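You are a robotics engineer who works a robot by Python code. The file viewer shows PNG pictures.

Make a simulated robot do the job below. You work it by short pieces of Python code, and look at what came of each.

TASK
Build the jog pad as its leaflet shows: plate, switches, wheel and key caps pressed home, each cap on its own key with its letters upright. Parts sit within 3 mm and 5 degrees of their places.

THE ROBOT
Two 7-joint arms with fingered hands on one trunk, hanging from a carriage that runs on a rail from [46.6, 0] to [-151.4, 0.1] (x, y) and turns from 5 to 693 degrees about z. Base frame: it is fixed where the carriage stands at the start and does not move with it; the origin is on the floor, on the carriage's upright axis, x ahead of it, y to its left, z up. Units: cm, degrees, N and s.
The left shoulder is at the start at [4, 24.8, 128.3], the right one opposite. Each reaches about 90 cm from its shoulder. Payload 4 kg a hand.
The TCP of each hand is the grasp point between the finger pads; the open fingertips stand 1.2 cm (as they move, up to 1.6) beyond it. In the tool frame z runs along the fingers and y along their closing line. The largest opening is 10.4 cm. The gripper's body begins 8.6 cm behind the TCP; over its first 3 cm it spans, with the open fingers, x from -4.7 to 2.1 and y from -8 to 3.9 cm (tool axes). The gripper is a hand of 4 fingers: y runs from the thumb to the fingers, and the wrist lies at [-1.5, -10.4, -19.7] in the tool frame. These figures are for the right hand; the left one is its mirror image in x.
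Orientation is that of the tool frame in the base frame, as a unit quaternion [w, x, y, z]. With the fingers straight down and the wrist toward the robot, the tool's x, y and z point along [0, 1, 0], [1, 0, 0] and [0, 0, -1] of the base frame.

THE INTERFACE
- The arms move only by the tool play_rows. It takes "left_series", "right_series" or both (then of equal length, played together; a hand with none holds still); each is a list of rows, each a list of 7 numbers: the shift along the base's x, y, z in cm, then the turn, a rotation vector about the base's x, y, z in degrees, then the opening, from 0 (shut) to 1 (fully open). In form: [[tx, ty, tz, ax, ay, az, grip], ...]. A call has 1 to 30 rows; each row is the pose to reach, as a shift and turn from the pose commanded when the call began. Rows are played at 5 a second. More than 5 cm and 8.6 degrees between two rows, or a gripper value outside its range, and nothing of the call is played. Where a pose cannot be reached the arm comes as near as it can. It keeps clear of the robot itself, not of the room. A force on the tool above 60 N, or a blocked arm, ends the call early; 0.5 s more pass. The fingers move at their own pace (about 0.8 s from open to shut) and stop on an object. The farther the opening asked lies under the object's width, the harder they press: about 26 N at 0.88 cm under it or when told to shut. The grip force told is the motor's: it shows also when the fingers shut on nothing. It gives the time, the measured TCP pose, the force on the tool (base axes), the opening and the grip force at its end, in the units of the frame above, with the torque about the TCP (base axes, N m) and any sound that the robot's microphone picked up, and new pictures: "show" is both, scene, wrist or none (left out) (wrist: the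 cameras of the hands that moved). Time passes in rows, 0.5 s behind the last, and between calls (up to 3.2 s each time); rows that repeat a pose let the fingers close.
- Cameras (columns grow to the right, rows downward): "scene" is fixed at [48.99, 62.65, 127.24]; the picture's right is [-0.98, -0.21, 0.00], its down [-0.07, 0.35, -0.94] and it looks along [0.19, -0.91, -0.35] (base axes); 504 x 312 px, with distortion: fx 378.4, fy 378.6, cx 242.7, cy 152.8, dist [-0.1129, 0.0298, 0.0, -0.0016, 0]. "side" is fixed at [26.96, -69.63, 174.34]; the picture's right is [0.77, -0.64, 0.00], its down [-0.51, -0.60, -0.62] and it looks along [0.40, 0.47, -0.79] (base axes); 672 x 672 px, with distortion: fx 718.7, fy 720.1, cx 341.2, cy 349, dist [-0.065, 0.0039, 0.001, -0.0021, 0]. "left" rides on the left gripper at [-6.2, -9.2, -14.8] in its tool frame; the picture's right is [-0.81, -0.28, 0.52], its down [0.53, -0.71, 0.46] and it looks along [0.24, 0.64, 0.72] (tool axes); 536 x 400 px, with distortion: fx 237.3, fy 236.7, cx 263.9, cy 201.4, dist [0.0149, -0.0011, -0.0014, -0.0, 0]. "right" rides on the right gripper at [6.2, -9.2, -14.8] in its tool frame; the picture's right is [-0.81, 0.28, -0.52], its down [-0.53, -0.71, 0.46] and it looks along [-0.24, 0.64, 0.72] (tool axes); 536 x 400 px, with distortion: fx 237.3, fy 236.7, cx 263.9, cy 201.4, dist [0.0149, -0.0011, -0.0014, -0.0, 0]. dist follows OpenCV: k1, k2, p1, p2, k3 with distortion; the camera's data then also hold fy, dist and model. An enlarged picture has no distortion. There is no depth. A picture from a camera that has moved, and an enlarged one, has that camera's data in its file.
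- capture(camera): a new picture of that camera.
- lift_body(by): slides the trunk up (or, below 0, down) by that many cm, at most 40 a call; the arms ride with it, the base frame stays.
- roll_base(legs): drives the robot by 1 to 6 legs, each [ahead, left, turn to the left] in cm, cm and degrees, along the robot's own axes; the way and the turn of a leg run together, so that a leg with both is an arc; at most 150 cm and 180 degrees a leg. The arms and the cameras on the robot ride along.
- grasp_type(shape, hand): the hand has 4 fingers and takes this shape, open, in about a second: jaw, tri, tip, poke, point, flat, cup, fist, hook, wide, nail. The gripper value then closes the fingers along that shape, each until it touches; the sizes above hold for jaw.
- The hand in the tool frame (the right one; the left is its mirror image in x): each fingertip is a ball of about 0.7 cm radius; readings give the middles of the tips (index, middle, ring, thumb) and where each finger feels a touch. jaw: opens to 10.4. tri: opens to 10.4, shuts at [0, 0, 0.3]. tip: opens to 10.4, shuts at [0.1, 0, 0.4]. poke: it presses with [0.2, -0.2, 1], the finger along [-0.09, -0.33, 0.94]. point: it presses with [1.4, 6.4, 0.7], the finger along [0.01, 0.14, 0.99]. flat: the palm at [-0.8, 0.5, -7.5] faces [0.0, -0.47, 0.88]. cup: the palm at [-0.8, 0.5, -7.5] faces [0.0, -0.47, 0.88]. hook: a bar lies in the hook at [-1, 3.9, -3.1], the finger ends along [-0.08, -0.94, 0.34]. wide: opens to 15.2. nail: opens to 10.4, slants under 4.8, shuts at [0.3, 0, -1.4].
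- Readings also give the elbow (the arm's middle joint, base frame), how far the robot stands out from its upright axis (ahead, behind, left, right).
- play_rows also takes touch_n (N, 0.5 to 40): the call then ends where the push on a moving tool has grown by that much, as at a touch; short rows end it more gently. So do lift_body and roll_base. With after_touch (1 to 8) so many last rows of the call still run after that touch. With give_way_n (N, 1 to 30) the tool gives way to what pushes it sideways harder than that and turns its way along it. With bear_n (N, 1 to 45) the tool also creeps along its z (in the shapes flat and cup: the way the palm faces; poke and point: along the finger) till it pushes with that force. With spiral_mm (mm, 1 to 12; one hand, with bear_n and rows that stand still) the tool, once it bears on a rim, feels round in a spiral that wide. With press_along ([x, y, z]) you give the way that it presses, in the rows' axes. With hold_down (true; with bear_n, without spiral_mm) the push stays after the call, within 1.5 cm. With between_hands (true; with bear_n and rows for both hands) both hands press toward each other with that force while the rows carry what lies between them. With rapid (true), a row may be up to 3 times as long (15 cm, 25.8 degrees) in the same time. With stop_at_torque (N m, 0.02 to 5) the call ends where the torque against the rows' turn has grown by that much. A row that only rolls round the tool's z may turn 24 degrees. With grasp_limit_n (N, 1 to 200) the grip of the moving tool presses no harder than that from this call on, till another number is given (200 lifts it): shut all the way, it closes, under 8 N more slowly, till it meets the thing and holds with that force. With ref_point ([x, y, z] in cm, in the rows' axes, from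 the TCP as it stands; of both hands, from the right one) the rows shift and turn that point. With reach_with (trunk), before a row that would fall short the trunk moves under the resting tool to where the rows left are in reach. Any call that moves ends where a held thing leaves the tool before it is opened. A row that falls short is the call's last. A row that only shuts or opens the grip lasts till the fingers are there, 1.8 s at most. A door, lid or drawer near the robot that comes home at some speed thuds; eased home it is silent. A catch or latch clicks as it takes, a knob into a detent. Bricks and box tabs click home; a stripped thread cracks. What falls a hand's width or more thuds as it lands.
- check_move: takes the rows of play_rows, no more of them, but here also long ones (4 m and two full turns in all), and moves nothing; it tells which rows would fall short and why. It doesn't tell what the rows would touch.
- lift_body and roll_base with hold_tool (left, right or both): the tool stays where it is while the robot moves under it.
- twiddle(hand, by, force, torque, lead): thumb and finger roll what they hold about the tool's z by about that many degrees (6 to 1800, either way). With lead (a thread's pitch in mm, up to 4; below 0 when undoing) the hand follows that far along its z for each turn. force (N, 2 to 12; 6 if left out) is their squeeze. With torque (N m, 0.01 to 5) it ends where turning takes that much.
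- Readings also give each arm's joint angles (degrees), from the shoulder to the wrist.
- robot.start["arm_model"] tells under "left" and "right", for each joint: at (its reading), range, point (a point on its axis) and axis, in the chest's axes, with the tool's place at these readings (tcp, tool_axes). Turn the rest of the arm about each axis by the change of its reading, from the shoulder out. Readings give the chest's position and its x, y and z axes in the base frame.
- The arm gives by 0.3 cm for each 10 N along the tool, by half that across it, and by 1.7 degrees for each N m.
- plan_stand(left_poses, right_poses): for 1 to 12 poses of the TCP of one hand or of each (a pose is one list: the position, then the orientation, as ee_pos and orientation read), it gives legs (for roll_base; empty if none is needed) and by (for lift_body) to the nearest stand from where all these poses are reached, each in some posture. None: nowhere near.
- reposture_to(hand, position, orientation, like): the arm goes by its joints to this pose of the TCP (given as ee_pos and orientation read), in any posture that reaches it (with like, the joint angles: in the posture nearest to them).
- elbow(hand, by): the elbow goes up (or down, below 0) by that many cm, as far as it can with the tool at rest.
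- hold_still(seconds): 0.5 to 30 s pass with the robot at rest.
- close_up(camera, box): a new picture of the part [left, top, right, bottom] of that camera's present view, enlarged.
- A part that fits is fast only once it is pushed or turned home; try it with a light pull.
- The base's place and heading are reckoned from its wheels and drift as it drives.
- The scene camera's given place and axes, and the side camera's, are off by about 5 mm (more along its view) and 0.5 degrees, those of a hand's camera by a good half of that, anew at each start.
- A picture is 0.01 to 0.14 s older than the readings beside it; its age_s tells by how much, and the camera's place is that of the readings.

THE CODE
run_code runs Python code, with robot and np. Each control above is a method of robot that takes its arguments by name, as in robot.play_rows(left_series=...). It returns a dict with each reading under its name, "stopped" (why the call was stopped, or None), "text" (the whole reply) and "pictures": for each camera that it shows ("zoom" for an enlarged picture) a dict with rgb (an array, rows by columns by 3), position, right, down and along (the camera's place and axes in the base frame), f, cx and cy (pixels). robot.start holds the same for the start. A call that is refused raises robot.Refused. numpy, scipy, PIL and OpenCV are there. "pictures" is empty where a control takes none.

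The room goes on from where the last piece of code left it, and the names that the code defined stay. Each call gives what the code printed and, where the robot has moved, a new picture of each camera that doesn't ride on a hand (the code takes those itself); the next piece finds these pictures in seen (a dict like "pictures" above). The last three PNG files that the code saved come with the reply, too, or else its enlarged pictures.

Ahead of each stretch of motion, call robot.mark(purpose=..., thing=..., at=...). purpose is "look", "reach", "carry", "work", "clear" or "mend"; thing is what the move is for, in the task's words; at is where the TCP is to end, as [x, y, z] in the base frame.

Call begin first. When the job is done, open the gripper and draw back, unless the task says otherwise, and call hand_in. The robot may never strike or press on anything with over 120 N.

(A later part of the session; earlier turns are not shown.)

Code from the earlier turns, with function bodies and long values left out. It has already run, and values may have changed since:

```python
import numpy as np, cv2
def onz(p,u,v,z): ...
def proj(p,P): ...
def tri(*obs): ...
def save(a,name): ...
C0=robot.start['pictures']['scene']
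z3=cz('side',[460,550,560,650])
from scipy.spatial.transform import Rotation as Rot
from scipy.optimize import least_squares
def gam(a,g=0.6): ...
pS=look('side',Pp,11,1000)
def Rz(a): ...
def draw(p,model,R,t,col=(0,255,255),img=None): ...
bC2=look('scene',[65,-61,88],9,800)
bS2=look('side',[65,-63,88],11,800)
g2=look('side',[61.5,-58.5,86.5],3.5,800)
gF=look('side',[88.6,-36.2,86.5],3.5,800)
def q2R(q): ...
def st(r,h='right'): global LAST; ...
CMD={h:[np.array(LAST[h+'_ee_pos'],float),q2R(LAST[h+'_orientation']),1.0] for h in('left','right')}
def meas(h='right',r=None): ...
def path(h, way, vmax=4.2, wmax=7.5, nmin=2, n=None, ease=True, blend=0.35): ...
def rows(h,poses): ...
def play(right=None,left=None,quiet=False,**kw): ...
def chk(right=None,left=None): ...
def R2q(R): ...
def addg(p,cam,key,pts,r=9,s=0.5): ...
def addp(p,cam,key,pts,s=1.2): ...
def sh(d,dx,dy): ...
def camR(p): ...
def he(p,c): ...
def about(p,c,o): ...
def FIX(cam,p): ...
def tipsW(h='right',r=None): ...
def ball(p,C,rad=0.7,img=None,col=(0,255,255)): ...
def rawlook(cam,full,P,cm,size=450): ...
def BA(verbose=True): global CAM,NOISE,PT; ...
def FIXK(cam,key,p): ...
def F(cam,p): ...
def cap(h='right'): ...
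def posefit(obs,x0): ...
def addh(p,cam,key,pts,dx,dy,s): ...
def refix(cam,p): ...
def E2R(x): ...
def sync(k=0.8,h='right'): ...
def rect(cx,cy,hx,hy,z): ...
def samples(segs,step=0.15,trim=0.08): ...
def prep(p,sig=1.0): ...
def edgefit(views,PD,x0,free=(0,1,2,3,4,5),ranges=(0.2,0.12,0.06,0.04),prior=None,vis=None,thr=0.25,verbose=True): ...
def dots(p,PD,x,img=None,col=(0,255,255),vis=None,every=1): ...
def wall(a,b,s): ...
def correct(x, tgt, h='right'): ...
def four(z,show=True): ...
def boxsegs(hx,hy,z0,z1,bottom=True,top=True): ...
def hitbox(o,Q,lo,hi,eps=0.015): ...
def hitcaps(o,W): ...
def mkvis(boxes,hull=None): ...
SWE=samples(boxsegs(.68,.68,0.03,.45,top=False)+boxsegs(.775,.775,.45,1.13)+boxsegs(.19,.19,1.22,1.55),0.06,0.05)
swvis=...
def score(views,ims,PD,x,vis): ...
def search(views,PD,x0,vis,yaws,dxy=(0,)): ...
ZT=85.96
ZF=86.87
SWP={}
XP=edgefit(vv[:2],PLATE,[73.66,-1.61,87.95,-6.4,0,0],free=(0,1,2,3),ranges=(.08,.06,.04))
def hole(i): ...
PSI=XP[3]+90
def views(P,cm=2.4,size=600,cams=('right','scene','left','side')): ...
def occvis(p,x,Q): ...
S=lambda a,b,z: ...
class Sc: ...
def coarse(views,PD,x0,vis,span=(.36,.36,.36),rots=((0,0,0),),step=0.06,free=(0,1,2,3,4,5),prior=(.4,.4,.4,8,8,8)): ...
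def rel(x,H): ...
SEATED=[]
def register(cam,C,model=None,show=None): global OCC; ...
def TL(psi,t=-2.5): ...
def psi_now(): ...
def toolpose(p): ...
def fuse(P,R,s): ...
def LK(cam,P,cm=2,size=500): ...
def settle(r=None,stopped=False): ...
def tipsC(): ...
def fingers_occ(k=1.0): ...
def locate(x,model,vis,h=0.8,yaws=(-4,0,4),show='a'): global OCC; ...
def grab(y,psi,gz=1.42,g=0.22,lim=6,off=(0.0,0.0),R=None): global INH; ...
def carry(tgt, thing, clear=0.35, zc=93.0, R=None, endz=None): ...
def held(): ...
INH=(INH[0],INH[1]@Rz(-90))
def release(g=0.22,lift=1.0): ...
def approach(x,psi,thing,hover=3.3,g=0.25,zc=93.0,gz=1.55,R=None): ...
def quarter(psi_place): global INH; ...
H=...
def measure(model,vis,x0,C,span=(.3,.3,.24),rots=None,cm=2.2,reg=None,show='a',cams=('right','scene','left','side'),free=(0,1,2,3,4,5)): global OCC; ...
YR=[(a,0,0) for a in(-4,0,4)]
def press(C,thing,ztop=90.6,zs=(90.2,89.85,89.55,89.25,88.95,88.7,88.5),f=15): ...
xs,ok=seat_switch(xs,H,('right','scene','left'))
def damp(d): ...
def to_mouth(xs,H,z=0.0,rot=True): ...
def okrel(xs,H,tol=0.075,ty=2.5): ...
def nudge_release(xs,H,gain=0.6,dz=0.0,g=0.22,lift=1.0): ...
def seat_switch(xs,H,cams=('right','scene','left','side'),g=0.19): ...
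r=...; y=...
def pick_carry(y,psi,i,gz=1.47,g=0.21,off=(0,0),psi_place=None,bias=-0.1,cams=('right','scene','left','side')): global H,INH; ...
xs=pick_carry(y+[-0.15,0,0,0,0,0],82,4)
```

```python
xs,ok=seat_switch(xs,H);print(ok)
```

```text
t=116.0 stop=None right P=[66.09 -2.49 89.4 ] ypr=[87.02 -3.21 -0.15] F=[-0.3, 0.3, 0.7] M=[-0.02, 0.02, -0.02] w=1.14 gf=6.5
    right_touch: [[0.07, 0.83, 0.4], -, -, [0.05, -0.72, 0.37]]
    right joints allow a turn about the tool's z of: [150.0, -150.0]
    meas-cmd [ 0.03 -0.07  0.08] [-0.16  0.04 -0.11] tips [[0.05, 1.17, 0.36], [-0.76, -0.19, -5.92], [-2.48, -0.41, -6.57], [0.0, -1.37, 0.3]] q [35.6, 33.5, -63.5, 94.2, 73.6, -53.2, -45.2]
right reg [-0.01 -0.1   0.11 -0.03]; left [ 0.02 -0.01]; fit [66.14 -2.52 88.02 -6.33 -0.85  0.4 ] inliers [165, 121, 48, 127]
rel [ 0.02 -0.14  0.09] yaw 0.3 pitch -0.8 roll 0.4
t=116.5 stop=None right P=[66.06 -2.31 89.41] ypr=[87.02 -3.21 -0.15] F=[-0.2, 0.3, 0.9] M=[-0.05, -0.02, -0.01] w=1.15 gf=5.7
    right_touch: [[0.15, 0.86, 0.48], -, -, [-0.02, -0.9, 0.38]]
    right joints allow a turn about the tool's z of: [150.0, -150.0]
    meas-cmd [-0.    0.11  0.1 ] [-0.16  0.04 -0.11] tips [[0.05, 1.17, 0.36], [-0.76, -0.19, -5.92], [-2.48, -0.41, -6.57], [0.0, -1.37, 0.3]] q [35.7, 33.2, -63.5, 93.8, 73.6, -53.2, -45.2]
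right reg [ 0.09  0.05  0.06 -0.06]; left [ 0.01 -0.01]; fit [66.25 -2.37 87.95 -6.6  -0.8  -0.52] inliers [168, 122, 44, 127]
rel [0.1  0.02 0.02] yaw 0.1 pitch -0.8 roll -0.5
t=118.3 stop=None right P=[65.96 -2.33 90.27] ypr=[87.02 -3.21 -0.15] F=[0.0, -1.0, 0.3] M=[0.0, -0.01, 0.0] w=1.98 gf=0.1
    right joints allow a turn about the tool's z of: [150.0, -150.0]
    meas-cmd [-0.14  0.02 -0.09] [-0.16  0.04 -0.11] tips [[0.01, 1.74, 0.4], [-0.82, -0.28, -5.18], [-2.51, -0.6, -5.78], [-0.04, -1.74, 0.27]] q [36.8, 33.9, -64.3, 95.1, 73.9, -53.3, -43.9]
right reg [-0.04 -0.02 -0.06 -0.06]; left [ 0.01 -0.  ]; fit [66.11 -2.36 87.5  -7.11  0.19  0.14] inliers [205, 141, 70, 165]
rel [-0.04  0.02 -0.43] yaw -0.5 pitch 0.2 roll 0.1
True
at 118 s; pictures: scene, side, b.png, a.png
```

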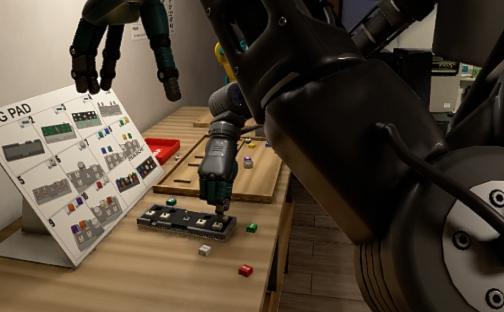

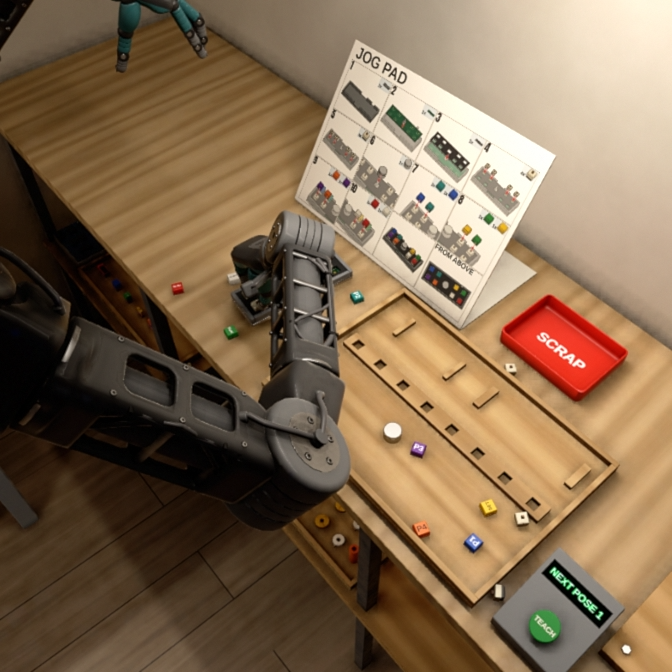

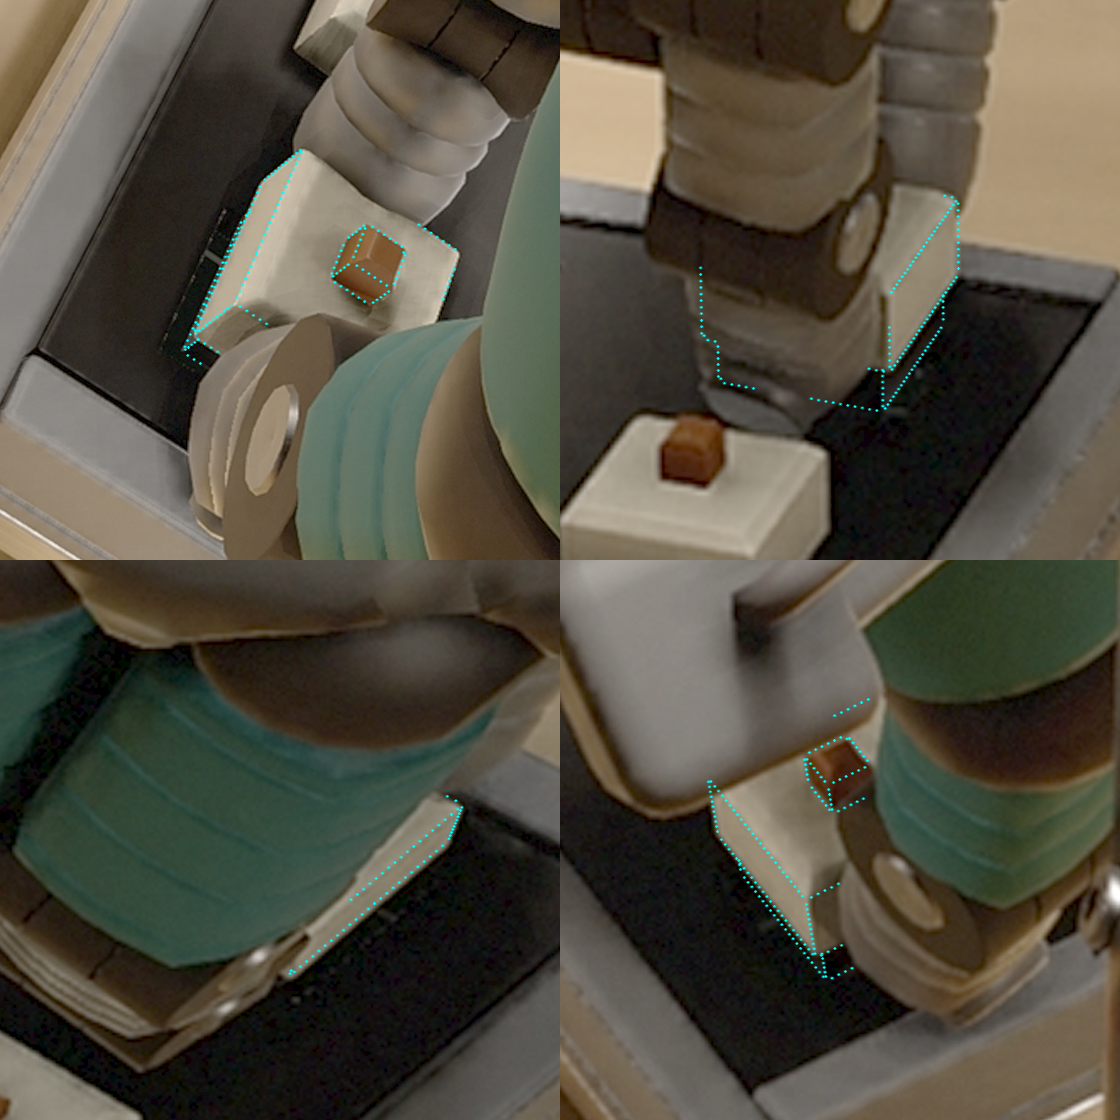

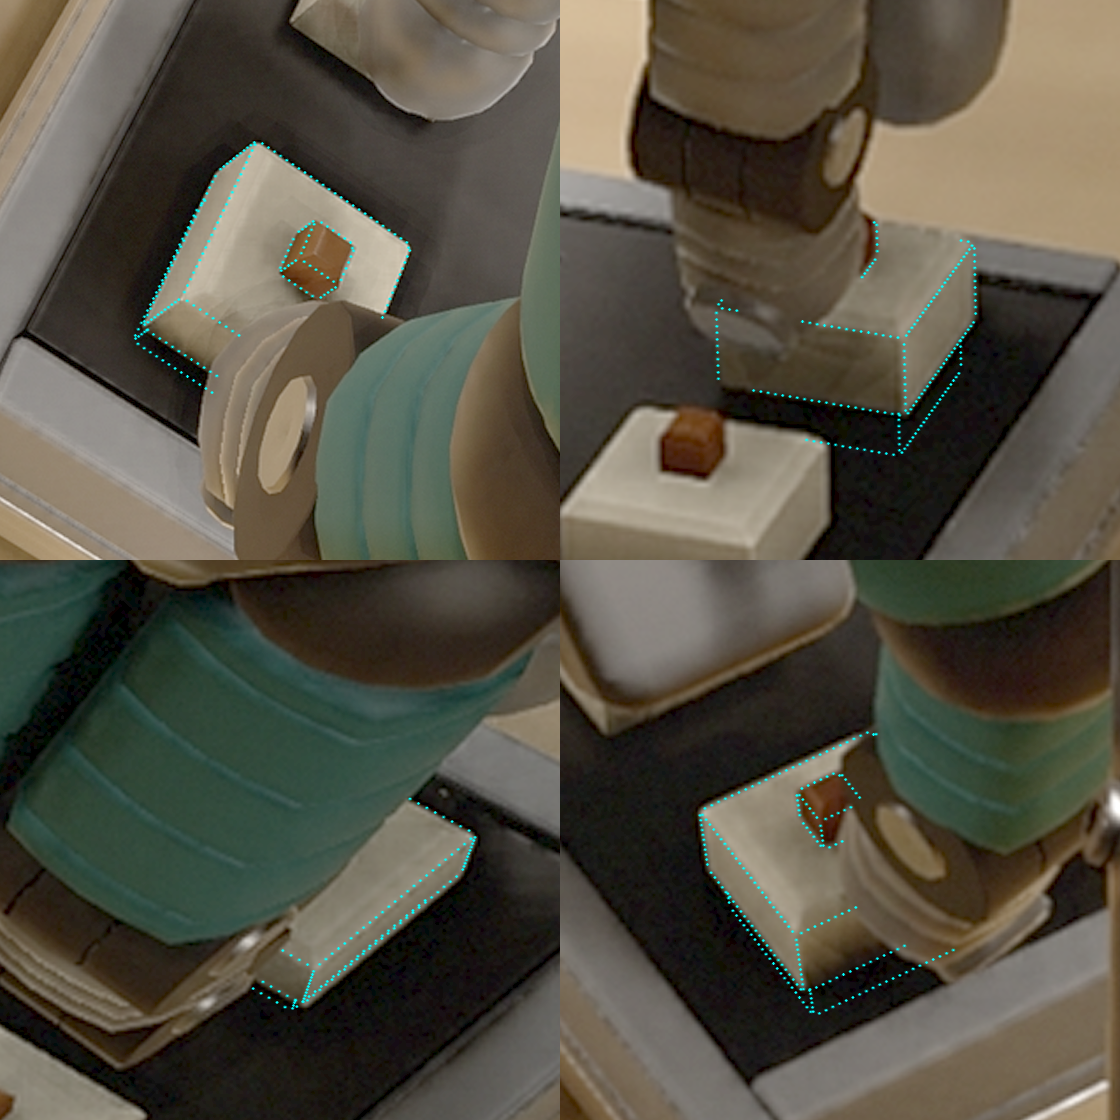

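```python
g=refix('side',z3);ZR=87.95
print('tray wall inner',onz(g,97,293,ZR),onz(g,425,0,ZR),'outer',onz(g,125,325,ZR),onz(g,470,0,ZR),'corner',onz(g,97,353,ZR))
print('box bottom corner',onz(g,205,478,ZT))
a,b=refix('scene',bC2),refix('side',bS2)
print('box top front-left',tri((a,683,447),(b,958-800,477)),'back-left',tri((a,196,252),(b,1250-800,168)),'front-right',tri((a,718,325),(b,1250-800,765)))
g=refix('side',pS);print('strip corners',onz(g,449,906,ZF+.6),onz(g,544,822,ZF+.6))
g=refix('side',gF);print('far wall outer',onz(g,0,150,ZR),onz(g,760,795,ZR),'scrap bottom',onz(g,280,0,ZT),onz(g,800,415,ZT))
g=refix('side',g2)
Rl=Rz(42)@Rot.from_euler('x',-90,degrees=True).as_matrix()
def R2E(R): return Rot.from_matrix(R).as_euler('ZYX',degrees=True)
obs=[(g,np.array([a*.775,b*.775,z]),uv) for (a,b,z),uv in{(1,-1,1.13):(366,248),(1,-1,.45):(445,256),(-1,-1,.45):(447,434),(-1,-1,1.13):(363,425),(-1,1,1.13):(343,484),(-1,1,.45):(420,491)}.items()]
def res(y):
    R=Rz(y[2])@Rot.from_euler('x',-90,degrees=True).as_matrix()
    return np.concatenate([proj(p,R@X+[y[0],y[1],ZT+.775])[0]-uv for p,X,uv in obs])
s=least_squares(res,[62,-59,42]);print(s.x,np.abs(s.fun).max())
XG=np.array([s.x[0],s.x[1],ZT+.775,s.x[2],0,-90]);OCC=[]
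XG=edgefit([g],SWE,XG,free=(0,1,3),ranges=(.08,.05,.04),vis=swvis);save(dots(g,SWE,XG,vis=swvis),'a')
print('housing centre',XG[:3]+E2R(XG)@[0,0,.8])
```

```text
tray wall inner [ 58.6  -56.72  87.95] [ 67.54 -56.93  87.95] outer [ 58.56 -57.46  87.95] [ 68.2  -57.49  87.95] corner [ 57.79 -57.48  87.95]
box bottom corner [ 58.33 -60.07  85.96]
box top front-left (array([ 58.22, -60.1 ,  87.87]), [0.0, 0.0]) back-left (array([ 69.13, -60.07,  91.75]), [0.0, 0.0]) front-right (array([ 58.35, -69.82,  87.88]), [0.14, 0.14])
strip corners [ 71.82 -55.34  87.47] [ 74.8  -55.41  87.47]
far wall outer [ 86.75 -32.84  87.95] [ 86.51 -41.61  87.95] scrap bottom [ 91.3  -32.47  85.96] [ 91.26 -38.54  85.96]
[ 61.86 -58.88  42.91] 5.440732368968611
fit [ 61.85 -58.89  86.73  42.41   0.   -90.  ] inliers [198]
housing centre [ 61.31 -58.3   86.73]
at 118 s; pictures: a.png
```

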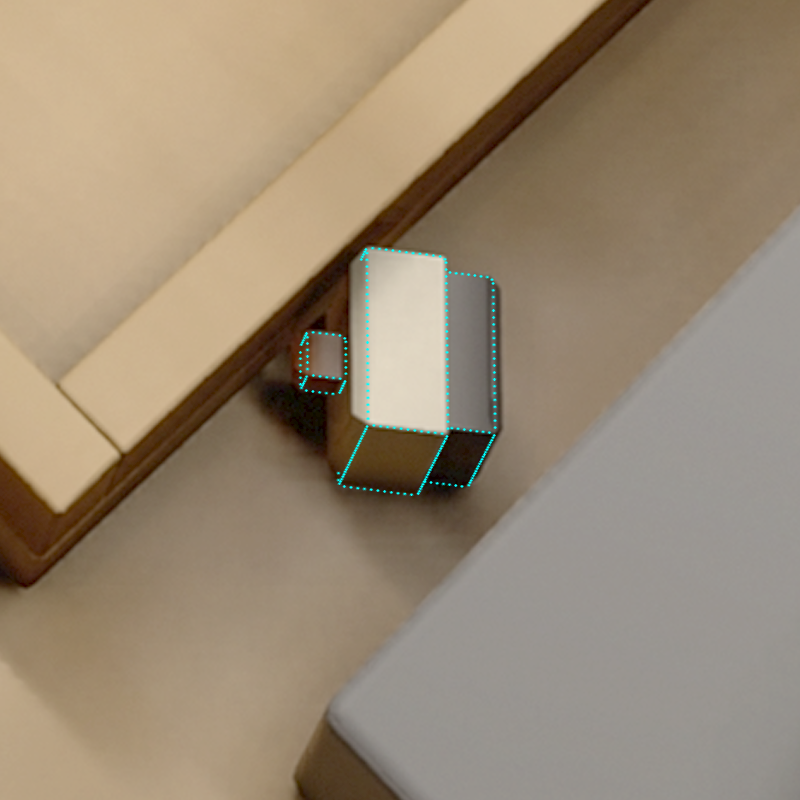

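```python
r=press(xs,'switch');SEATED.append((xs.copy(),0.9))
if 'snap' in r['text']:
    x=SWP['swH'];r=approach(x,66,'switch');y=locate(x,SWE,swvis)
```

```text
t=121.2 stop=stopped in row 10 (right hand): the force on the tool changed by as much as was asked; the commanded pose now lies on the row's line, as far along as the tool got right P=[66.28 -2.2  89.8 ] ypr=[87.25 -3.1  -0.16] F=[-1.0, -1.4, 2.3] M=[-0.04, 0.01, -0.01] w=0.34 gf=0.2
    right_touch: [[0.06, 0.55, 0.93], -, -, [-0.06, -0.79, 0.89]]
    right joints allow a turn about the tool's z of: [150.0, -150.0]
    heard: snap
    stopped in row 10 (right hand): the force on the tool changed by as much as was asked; the commanded pose now lies on the row's line, as far along as the tool got
    meas-cmd [0.12 0.11 1.3 ] [-0.27  0.03  0.12] tips [[0.2, 0.93, 0.38], [-0.95, -0.45, -4.66], [-2.49, -0.72, -5.52], [0.04, -0.99, 0.35]] q [36.5, 33.3, -64.3, 94.1, 73.8, -53.0, -44.5]
t=124.7 stop=None right P=[ 70.57 -53.88  90.19] ypr=[66.46 -2.83 -0.11] F=[-0.5, 0.2, -0.6] M=[-0.02, 0.0, -0.01] w=2.35 gf=0.2
    right joints allow a turn about the tool's z of: [50.0, -30.0]
    meas-cmd [0.03 0.01 0.02] [ 0.26 -0.24  0.46] tips [[0.09, 1.87, 0.46], [-0.95, -0.45, -4.66], [-2.49, -0.72, -5.52], [0.06, -2.09, 0.33]] q [30.5, 60.6, -40.5, 51.0, 116.0, -71.2, -99.4]
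fit [ 70.6  -53.89  86.87 -34.12   0.     0.  ] inliers [188]
seen - map [ 0.06 -0.    0.   -0.04] cmd [ 70.58 -53.91  90.16]
at 125 s; pictures: scene, side, a.png
```

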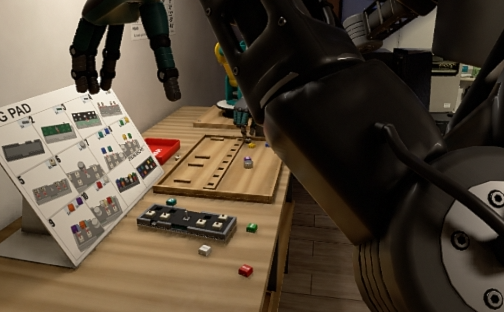

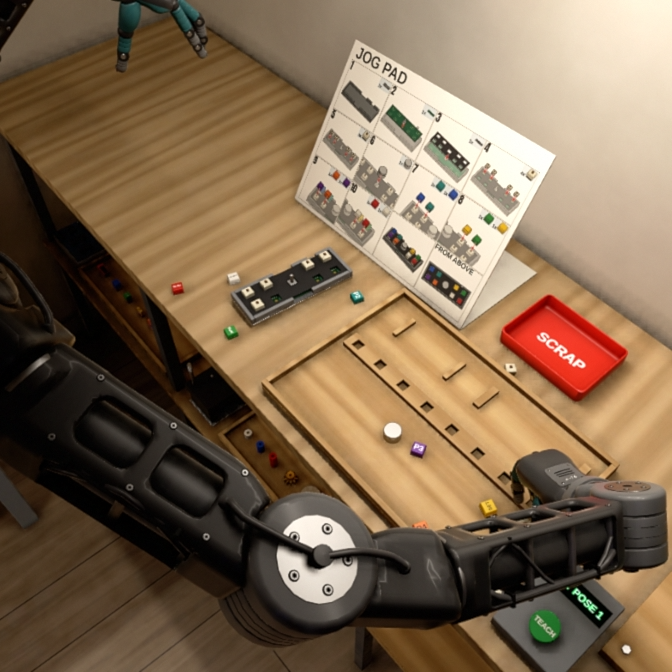

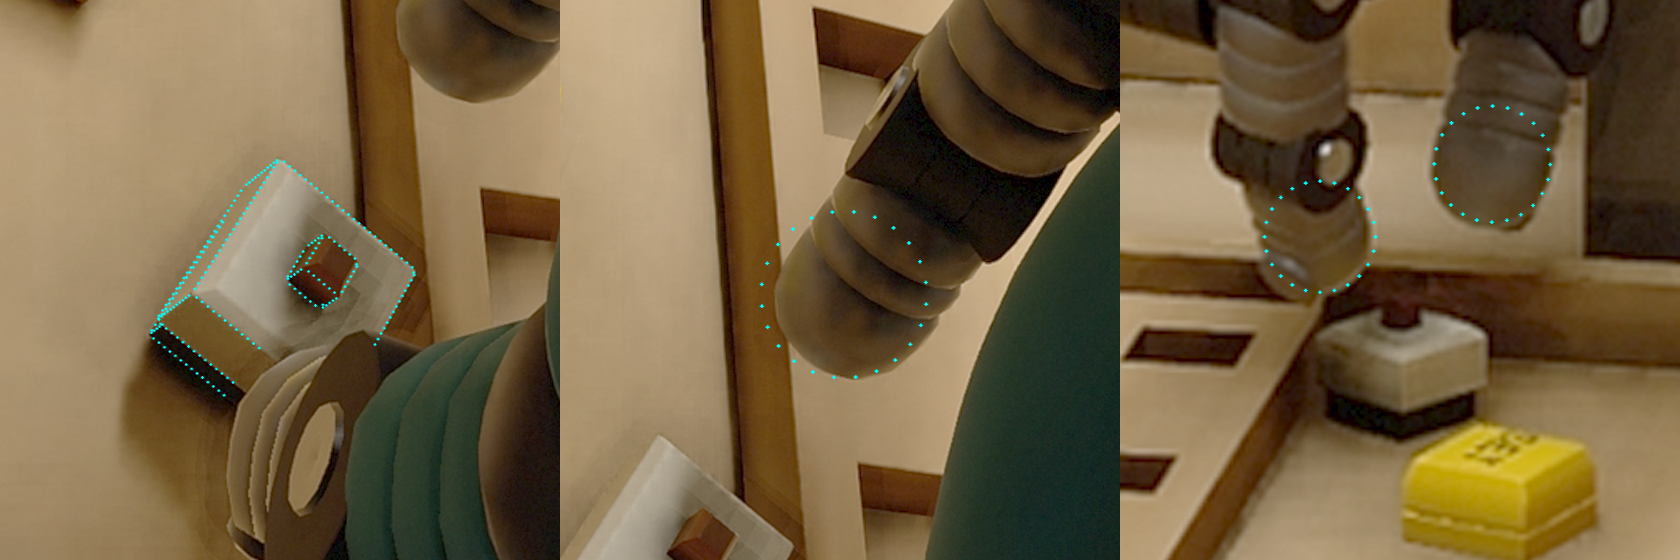

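```python
def pick_carry(y,psi,i,gz=1.47,g=0.21,off=(0,0),psi_place=None,bias=(0,-0.05),cams=('right','scene','left','side'),keep=0.35,rots=None):
    global INH,H
    y2=np.array(y,float);mis=(y[3]-psi+45)%90-45;y2[3]=psi-90+keep*mis
    r=grab(y2,psi,gz=gz,g=g,off=off)
    INH=(np.array([INH[0][0],-0.02,gz]),INH[1])
    save(gam(LK('right',y2[:3]+[0,0,.9],2.4,600)['rgb'],.55),'b')
    if not 0.7<r['right_width']<1.7: print('CHECK GRIP');return None
    quarter(PSI if psi_place is None else psi_place);H=hole(i)
    r=carry([*(H+Rz(XP[3])@np.array([*bias,0])),XP[3],0,0],'switch',clear=0.45)
    xs,v=measure(SWE,swvis,held(),H+[0,0,1],cams=cams,rots=rots);rel(xs,H);print('below TCP',CMD['right'][0][2]-xs[2])
    return xs
print('toy base',onz(FIX('scene',C0),238,106,88.5),onz(FIX('scene',C0),216,105,88.5))
xs=pick_carry(y+[-0.1,0.05,0,0,0,0],66,5,gz=1.5)
```

```text
toy base [ 83.11 -97.97  88.5 ] [ 93.18 -98.06  88.5 ]
t=127.0 stop=None right P=[ 70.37 -54.04  88.29] ypr=[66.   -2.21 -0.47] F=[0.6, -0.7, 0.3] M=[0.02, -0.02, 0.02] w=0.93 gf=5.7
    right_touch: [[0.06, 0.83, 0.39], -, -, [0.02, -0.78, 0.27]]
    right joints allow a turn about the tool's z of: [50.0, -30.0]
    meas-cmd [-0.19 -0.17 -0.08] [-0.46 -0.31 -0.02] tips [[0.17, 1.33, 0.43], [-0.9, -0.32, -5.17], [-2.48, -0.64, -6.0], [-0.02, -1.28, 0.24]] q [30.2, 58.7, -40.6, 48.6, 115.1, -70.0, -100.9]
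t=130.8 stop=None right P=[69.31 -2.91 89.7 ] ypr=[86.56 -2.3  -0.05] F=[-0.5, 0.5, -0.4] M=[0.01, 0.01, -0.02] w=0.74 gf=5.7
    right_touch: [[0.2, 0.77, 0.39], -, -, [0.09, -0.69, 0.41]]
    right joints allow a turn about the tool's z of: [150.0, -140.0]
    meas-cmd [-0.25 -0.04 -0.18] [-0.21 -0.03 -0.33] tips [[0.17, 1.33, 0.43], [-0.92, -0.18, -5.9], [-2.5, -0.34, -6.64], [0.2, -1.28, 0.43]] q [39.5, 31.0, -64.1, 87.5, 76.9, -54.3, -48.0]
right reg [-0.09 -0.04 -0.07 -0.17]; left [ 0.01 -0.  ]; fit [69.38 -2.83 88.2  -9.19  0.69  0.56] inliers [162, 100, 87, 114]
rel [-0.12 -0.07  0.27] yaw -2.5 pitch 0.7 roll 0.6
below TCP 1.4463196865974624
at 131 s; pictures: scene, side, b.png, a.png
```

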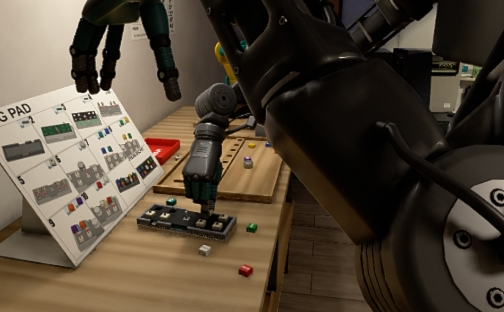

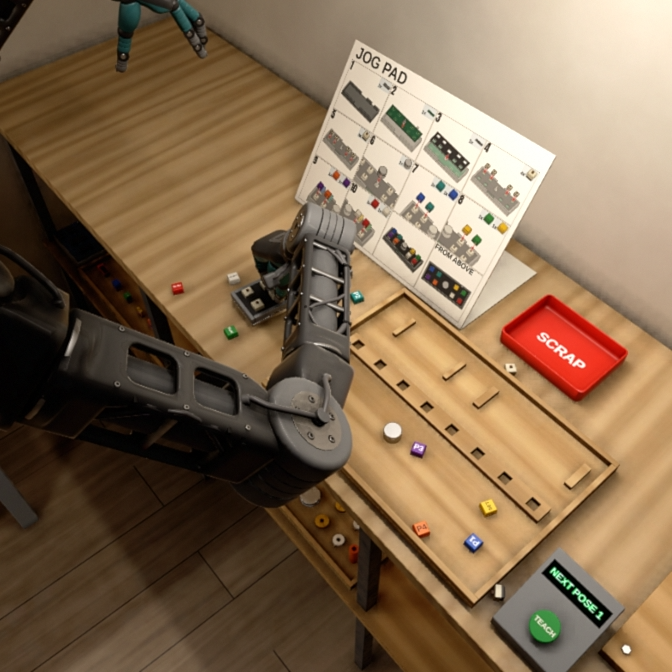

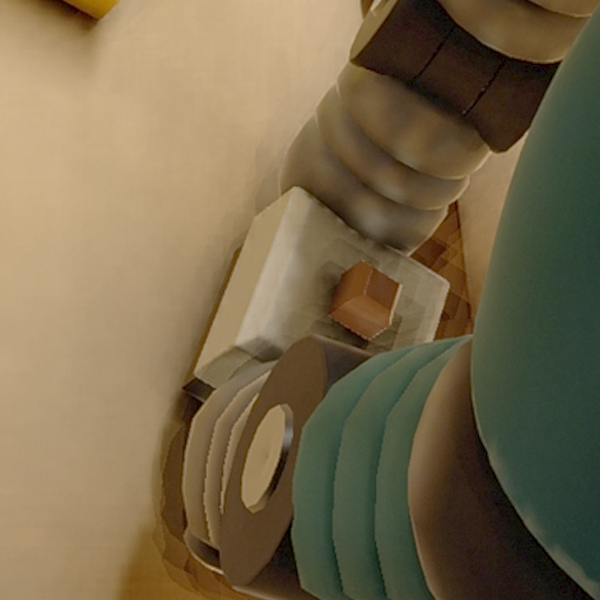

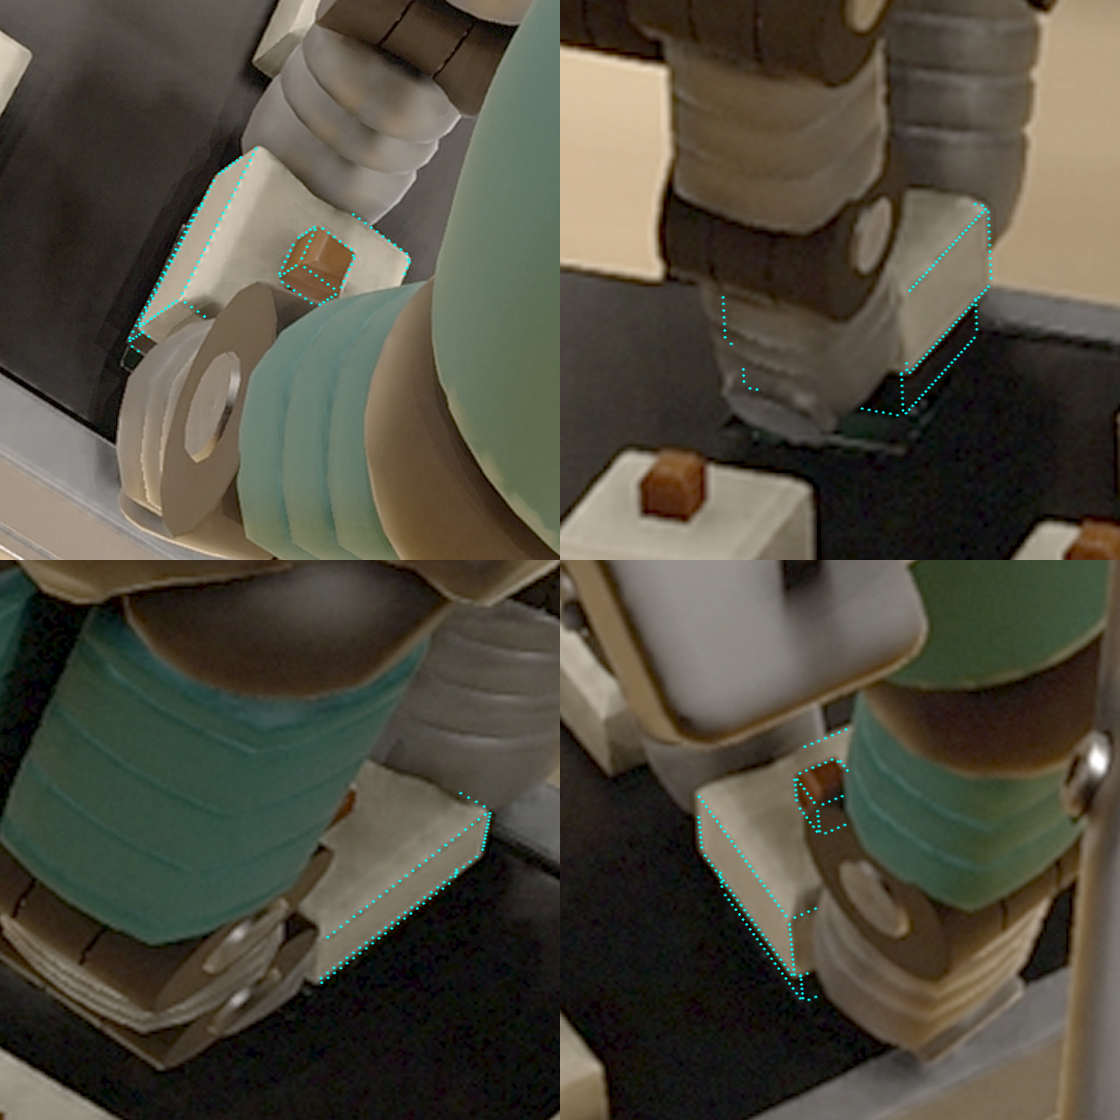

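```python
xs,ok=seat_switch(xs,H);print(ok)
x=SWP['swF']
for psi in(65,-62):
    P0=CMD['right'][0]
    ps=path('right',[(P0+[0,0,3],None,None),(x[:3]+[-6,8,8],TL((psi+85)/2),None),(x[:3]+[0,0,6],TL(psi),None),(x[:3]+[0,0,1.5],TL(psi),None)])
    print(psi,len(ps));chk(ps[:30])
```

```text
t=131.7 stop=None right P=[69.51 -2.88 89.5 ] ypr=[89.21 -1.72 -0.9 ] F=[-0.7, -1.2, 0.3] M=[0.01, 0.0, 0.0] w=0.75 gf=6.1
    right_touch: [[0.17, 0.71, 0.4], -, -, [0.12, -0.79, 0.38]]
    right joints allow a turn about the tool's z of: [150.0, -140.0]
    meas-cmd [ 0.06 -0.03  0.14] [-0.06 -0.29 -0.04] tips [[0.17, 1.33, 0.43], [-0.92, -0.18, -5.9], [-2.5, -0.34, -6.64], [0.12, -1.36, 0.44]] q [40.0, 30.4, -64.4, 86.4, 77.6, -55.2, -51.3]
right reg [ 0.12 -0.16  0.09  0.08]; left [0.02 0.  ]; fit [69.63 -2.89 87.95 -4.65  0.28 -0.21] inliers [145, 106, 82, 141]
rel [ 0.13 -0.11  0.02] yaw 2.0 pitch 0.3 roll -0.2
t=134.0 stop=None right P=[69.33 -2.97 90.46] ypr=[89.21 -1.72 -0.9 ] F=[-0.6, -0.1, -0.2] M=[0.01, -0.03, -0.01] w=2.13 gf=0.0
    right joints allow a turn about the tool's z of: [160.0, -140.0]
    meas-cmd [-0.18 -0.05  0.02] [-0.06 -0.29 -0.04] tips [[0.09, 1.72, 0.39], [-0.88, -0.38, -4.82], [-2.5, -0.71, -5.62], [-0.04, -1.71, 0.37]] q [40.4, 30.9, -64.2, 88.0, 77.3, -55.9, -49.8]
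right reg [-0.09  0.02 -0.04  0.05]; left [ 0.03 -0.01]; fit [69.5  -2.69 87.67 -5.5  -6.29  0.99] inliers [143, 126, 89, 163]
rel [-0.02  0.09 -0.26] yaw 1.2 pitch -6.3 roll 1.0
False
65 13
right hand would fall short: row 12, 13 (row 12: the arm is stretched; short by 2.1 cm and 0.0 degrees; the last pose is in reach with the trunk moved by -5.0 cm; with reach_with the robot looks for a place from which the rows are in reach)
right fingertips at the last pose, as now bent (base frame): [[88.8, -34.7, 87.3], [88.7, -37.2, 92.4], [90.1, -38.2, 93.1], [87.5, -37.9, 87.2]]
-62 24
every row is in reach
right fingertips at the last pose, as now bent (base frame): [[89.1, -37.8, 87.3], [87.2, -36.2, 92.4], [85.6, -36.7, 93.1], [87.4, -34.9, 87.2]]
at 134 s; pictures: scene, side, b.png, a.png
```

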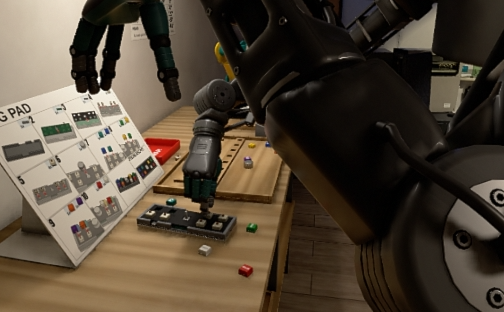

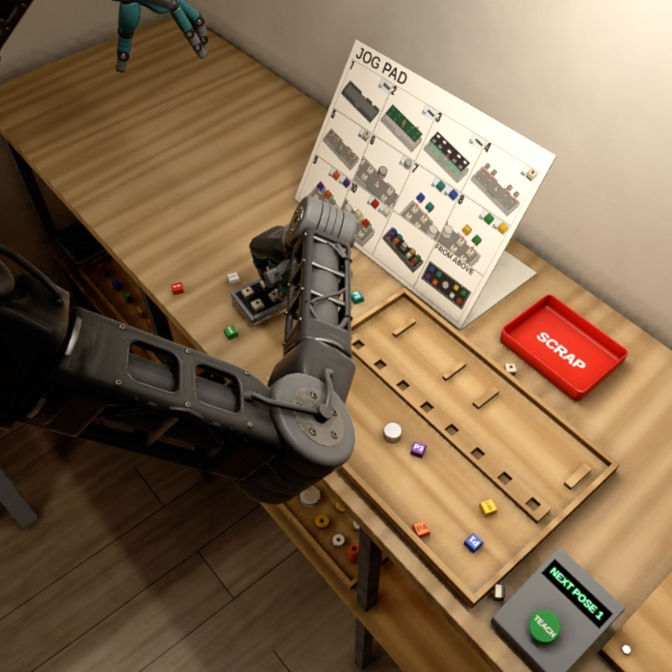

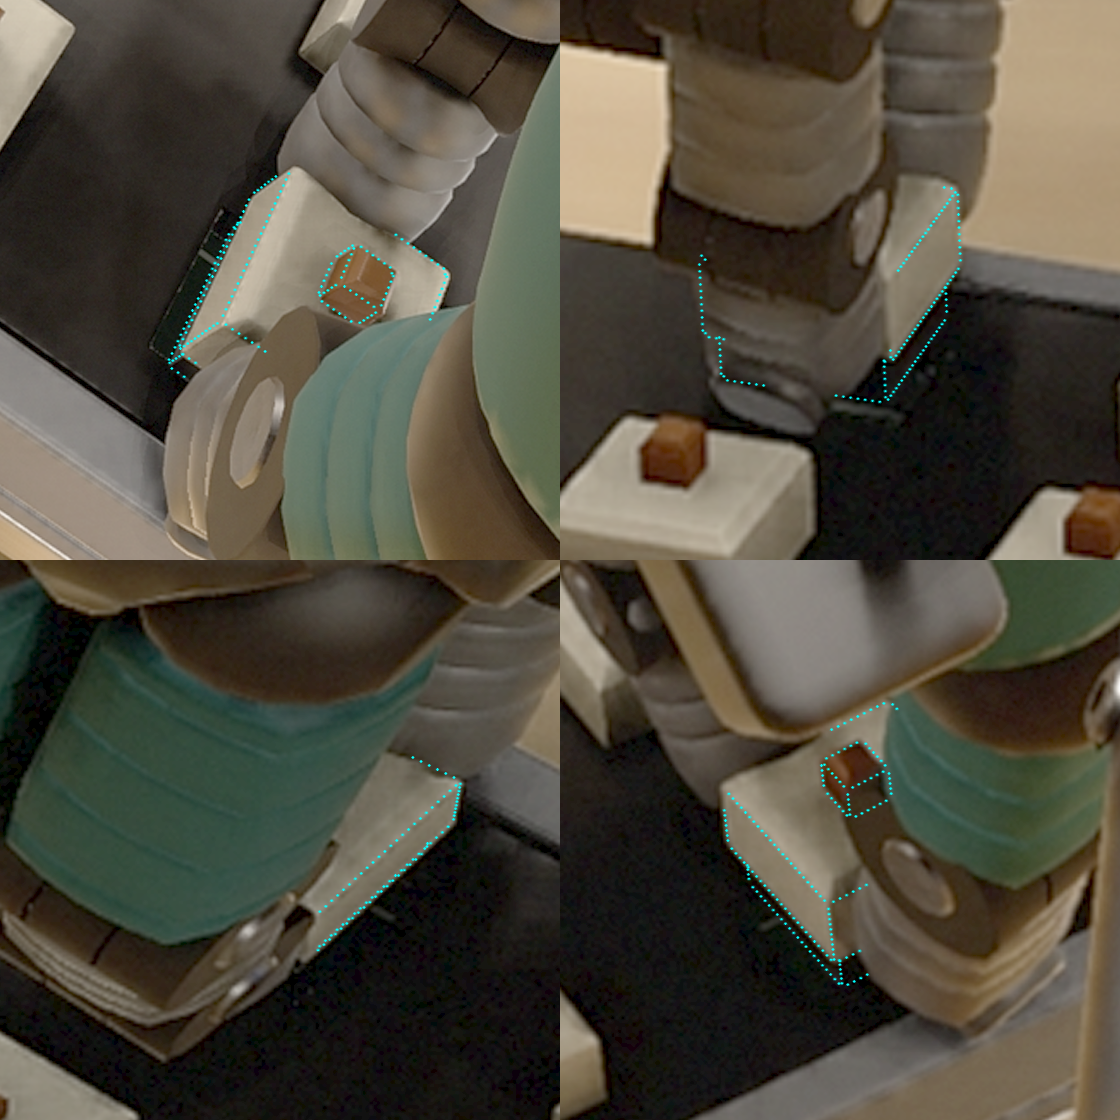

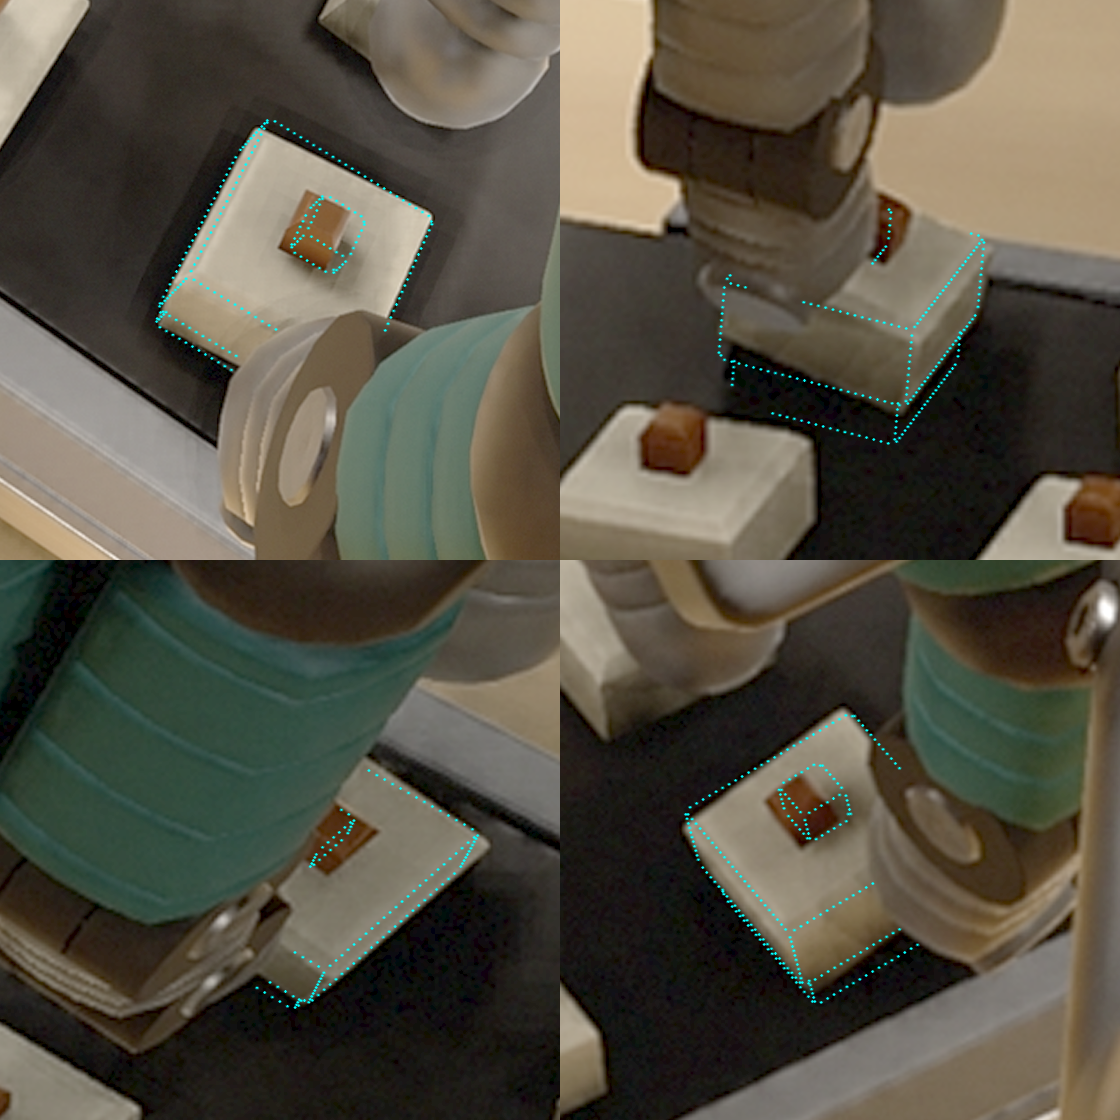

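```python
xs,v=measure(SWE,swvis,[*(H+[0.1,0.03,-.2]),XP[3],-16,0],H+[0,0,.6],span=(.24,.18,.18),rots=[(a,b,0) for a in(-3,0,3) for b in(-4,0,4)]);rel(xs,H)
B=np.array([[a*.68,b*.68,0] for a in(1,-1) for b in(1,-1)]+[[a*.775,b*.775,.45] for a in(1,-1) for b in(1,-1)])
print((B@E2R(xs).T+xs[:3]-H)@Rz(XP[3]))
```

```text
right reg [ 0.    0.   -0.    0.05]; left [ 0.03 -0.01]; fit [ 69.61  -2.77  87.73  -6.41 -16.93  -0.26] inliers [156, 173, 104, 182]
rel [ 0.09  0.02 -0.2 ] yaw 0.2 pitch -16.9 roll -0.3
[[ 0.74  0.7  -0.01]
 [ 0.75 -0.66 -0.  ]
 [-0.56  0.69 -0.4 ]
 [-0.56 -0.67 -0.4 ]
 [ 0.7   0.8   0.45]
 [ 0.71 -0.75  0.46]
 [-0.78  0.79 -0.  ]
 [-0.78 -0.76  0.01]]
at 134 s; pictures: a.png
```

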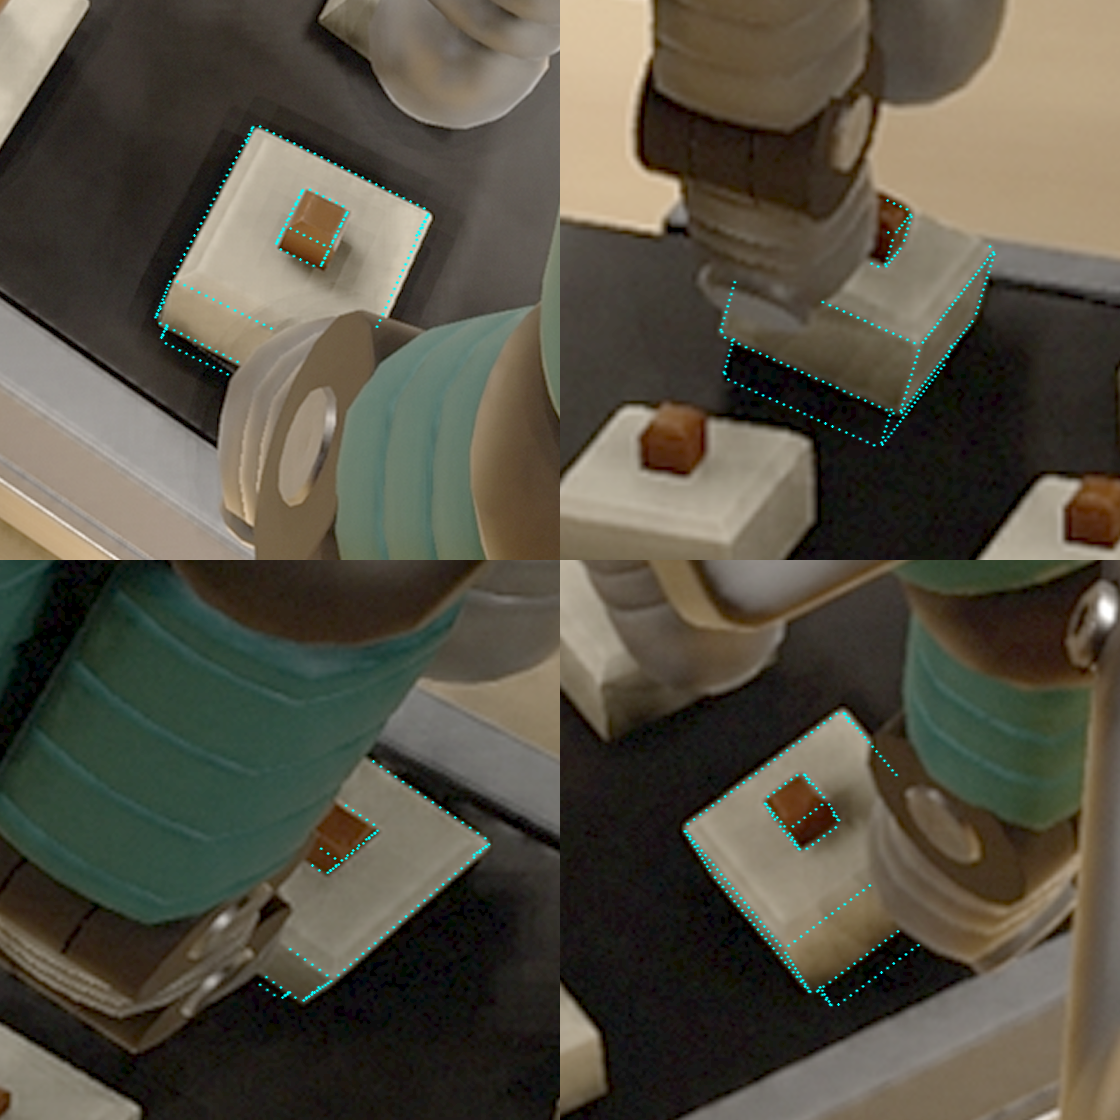

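```python
robot.mark(purpose='mend',thing='switch',at=[float(H[0]+0.4),float(H[1]),89.8])
Rv=CMD['right'][1];e1=Rz(XP[3])@np.array([1.,0,0]);c=H-(Rv@np.array([0.08,-0.05,0]));c[2]=0
pp=lambda a,z,g=0.03:(c+e1*a+[0,0,z],Rv,g)
r=play([pp(0.5,90.8,0.13),pp(0.8,90.85),pp(0.8,90.7),pp(0.78,90.4),pp(0.72,90.15),pp(0.62,89.95),pp(0.5,89.8)],touch_n=6,grasp_limit_n=8)
settle(stopped=bool(r['stopped']))
xs,v=measure(SWE,swvis,[*(H+[0.0,0.02,-.35]),XP[3],-4,0],H+[0,0,.6],span=(.18,.12,.18),rots=[(0,b,0) for b in(-13,-6,0,4)]);rel(xs,H)
```

```text
t=136.1 stop=None right P=[70.26 -2.65 89.98] ypr=[89.21 -1.72 -0.9 ] F=[1.0, 0.3, 1.2] M=[-0.02, -0.02, 0.0] w=0.7 gf=3.6
    right_touch: [-, -, -, [0.17, -0.61, 0.83]]
    right joints allow a turn about the tool's z of: [160.0, -140.0]
    meas-cmd [0.17 0.13 0.18] [-0.06 -0.29 -0.04] tips [[0.16, 0.7, 0.34], [-0.77, -0.49, -4.89], [-2.49, -0.78, -5.71], [-0.12, -0.58, 0.13]] q [40.7, 29.5, -64.0, 85.5, 77.7, -56.0, -51.3]
right reg [0.04 0.01 0.07 0.05]; left [ 0.03 -0.01]; fit [ 69.55  -2.77  87.66  -6.52 -12.25   0.37] inliers [216, 175, 179, 215]
rel [ 0.04  0.01 -0.27] yaw 0.1 pitch -12.2 roll 0.4
at 136 s; pictures: scene, side, a.png
```

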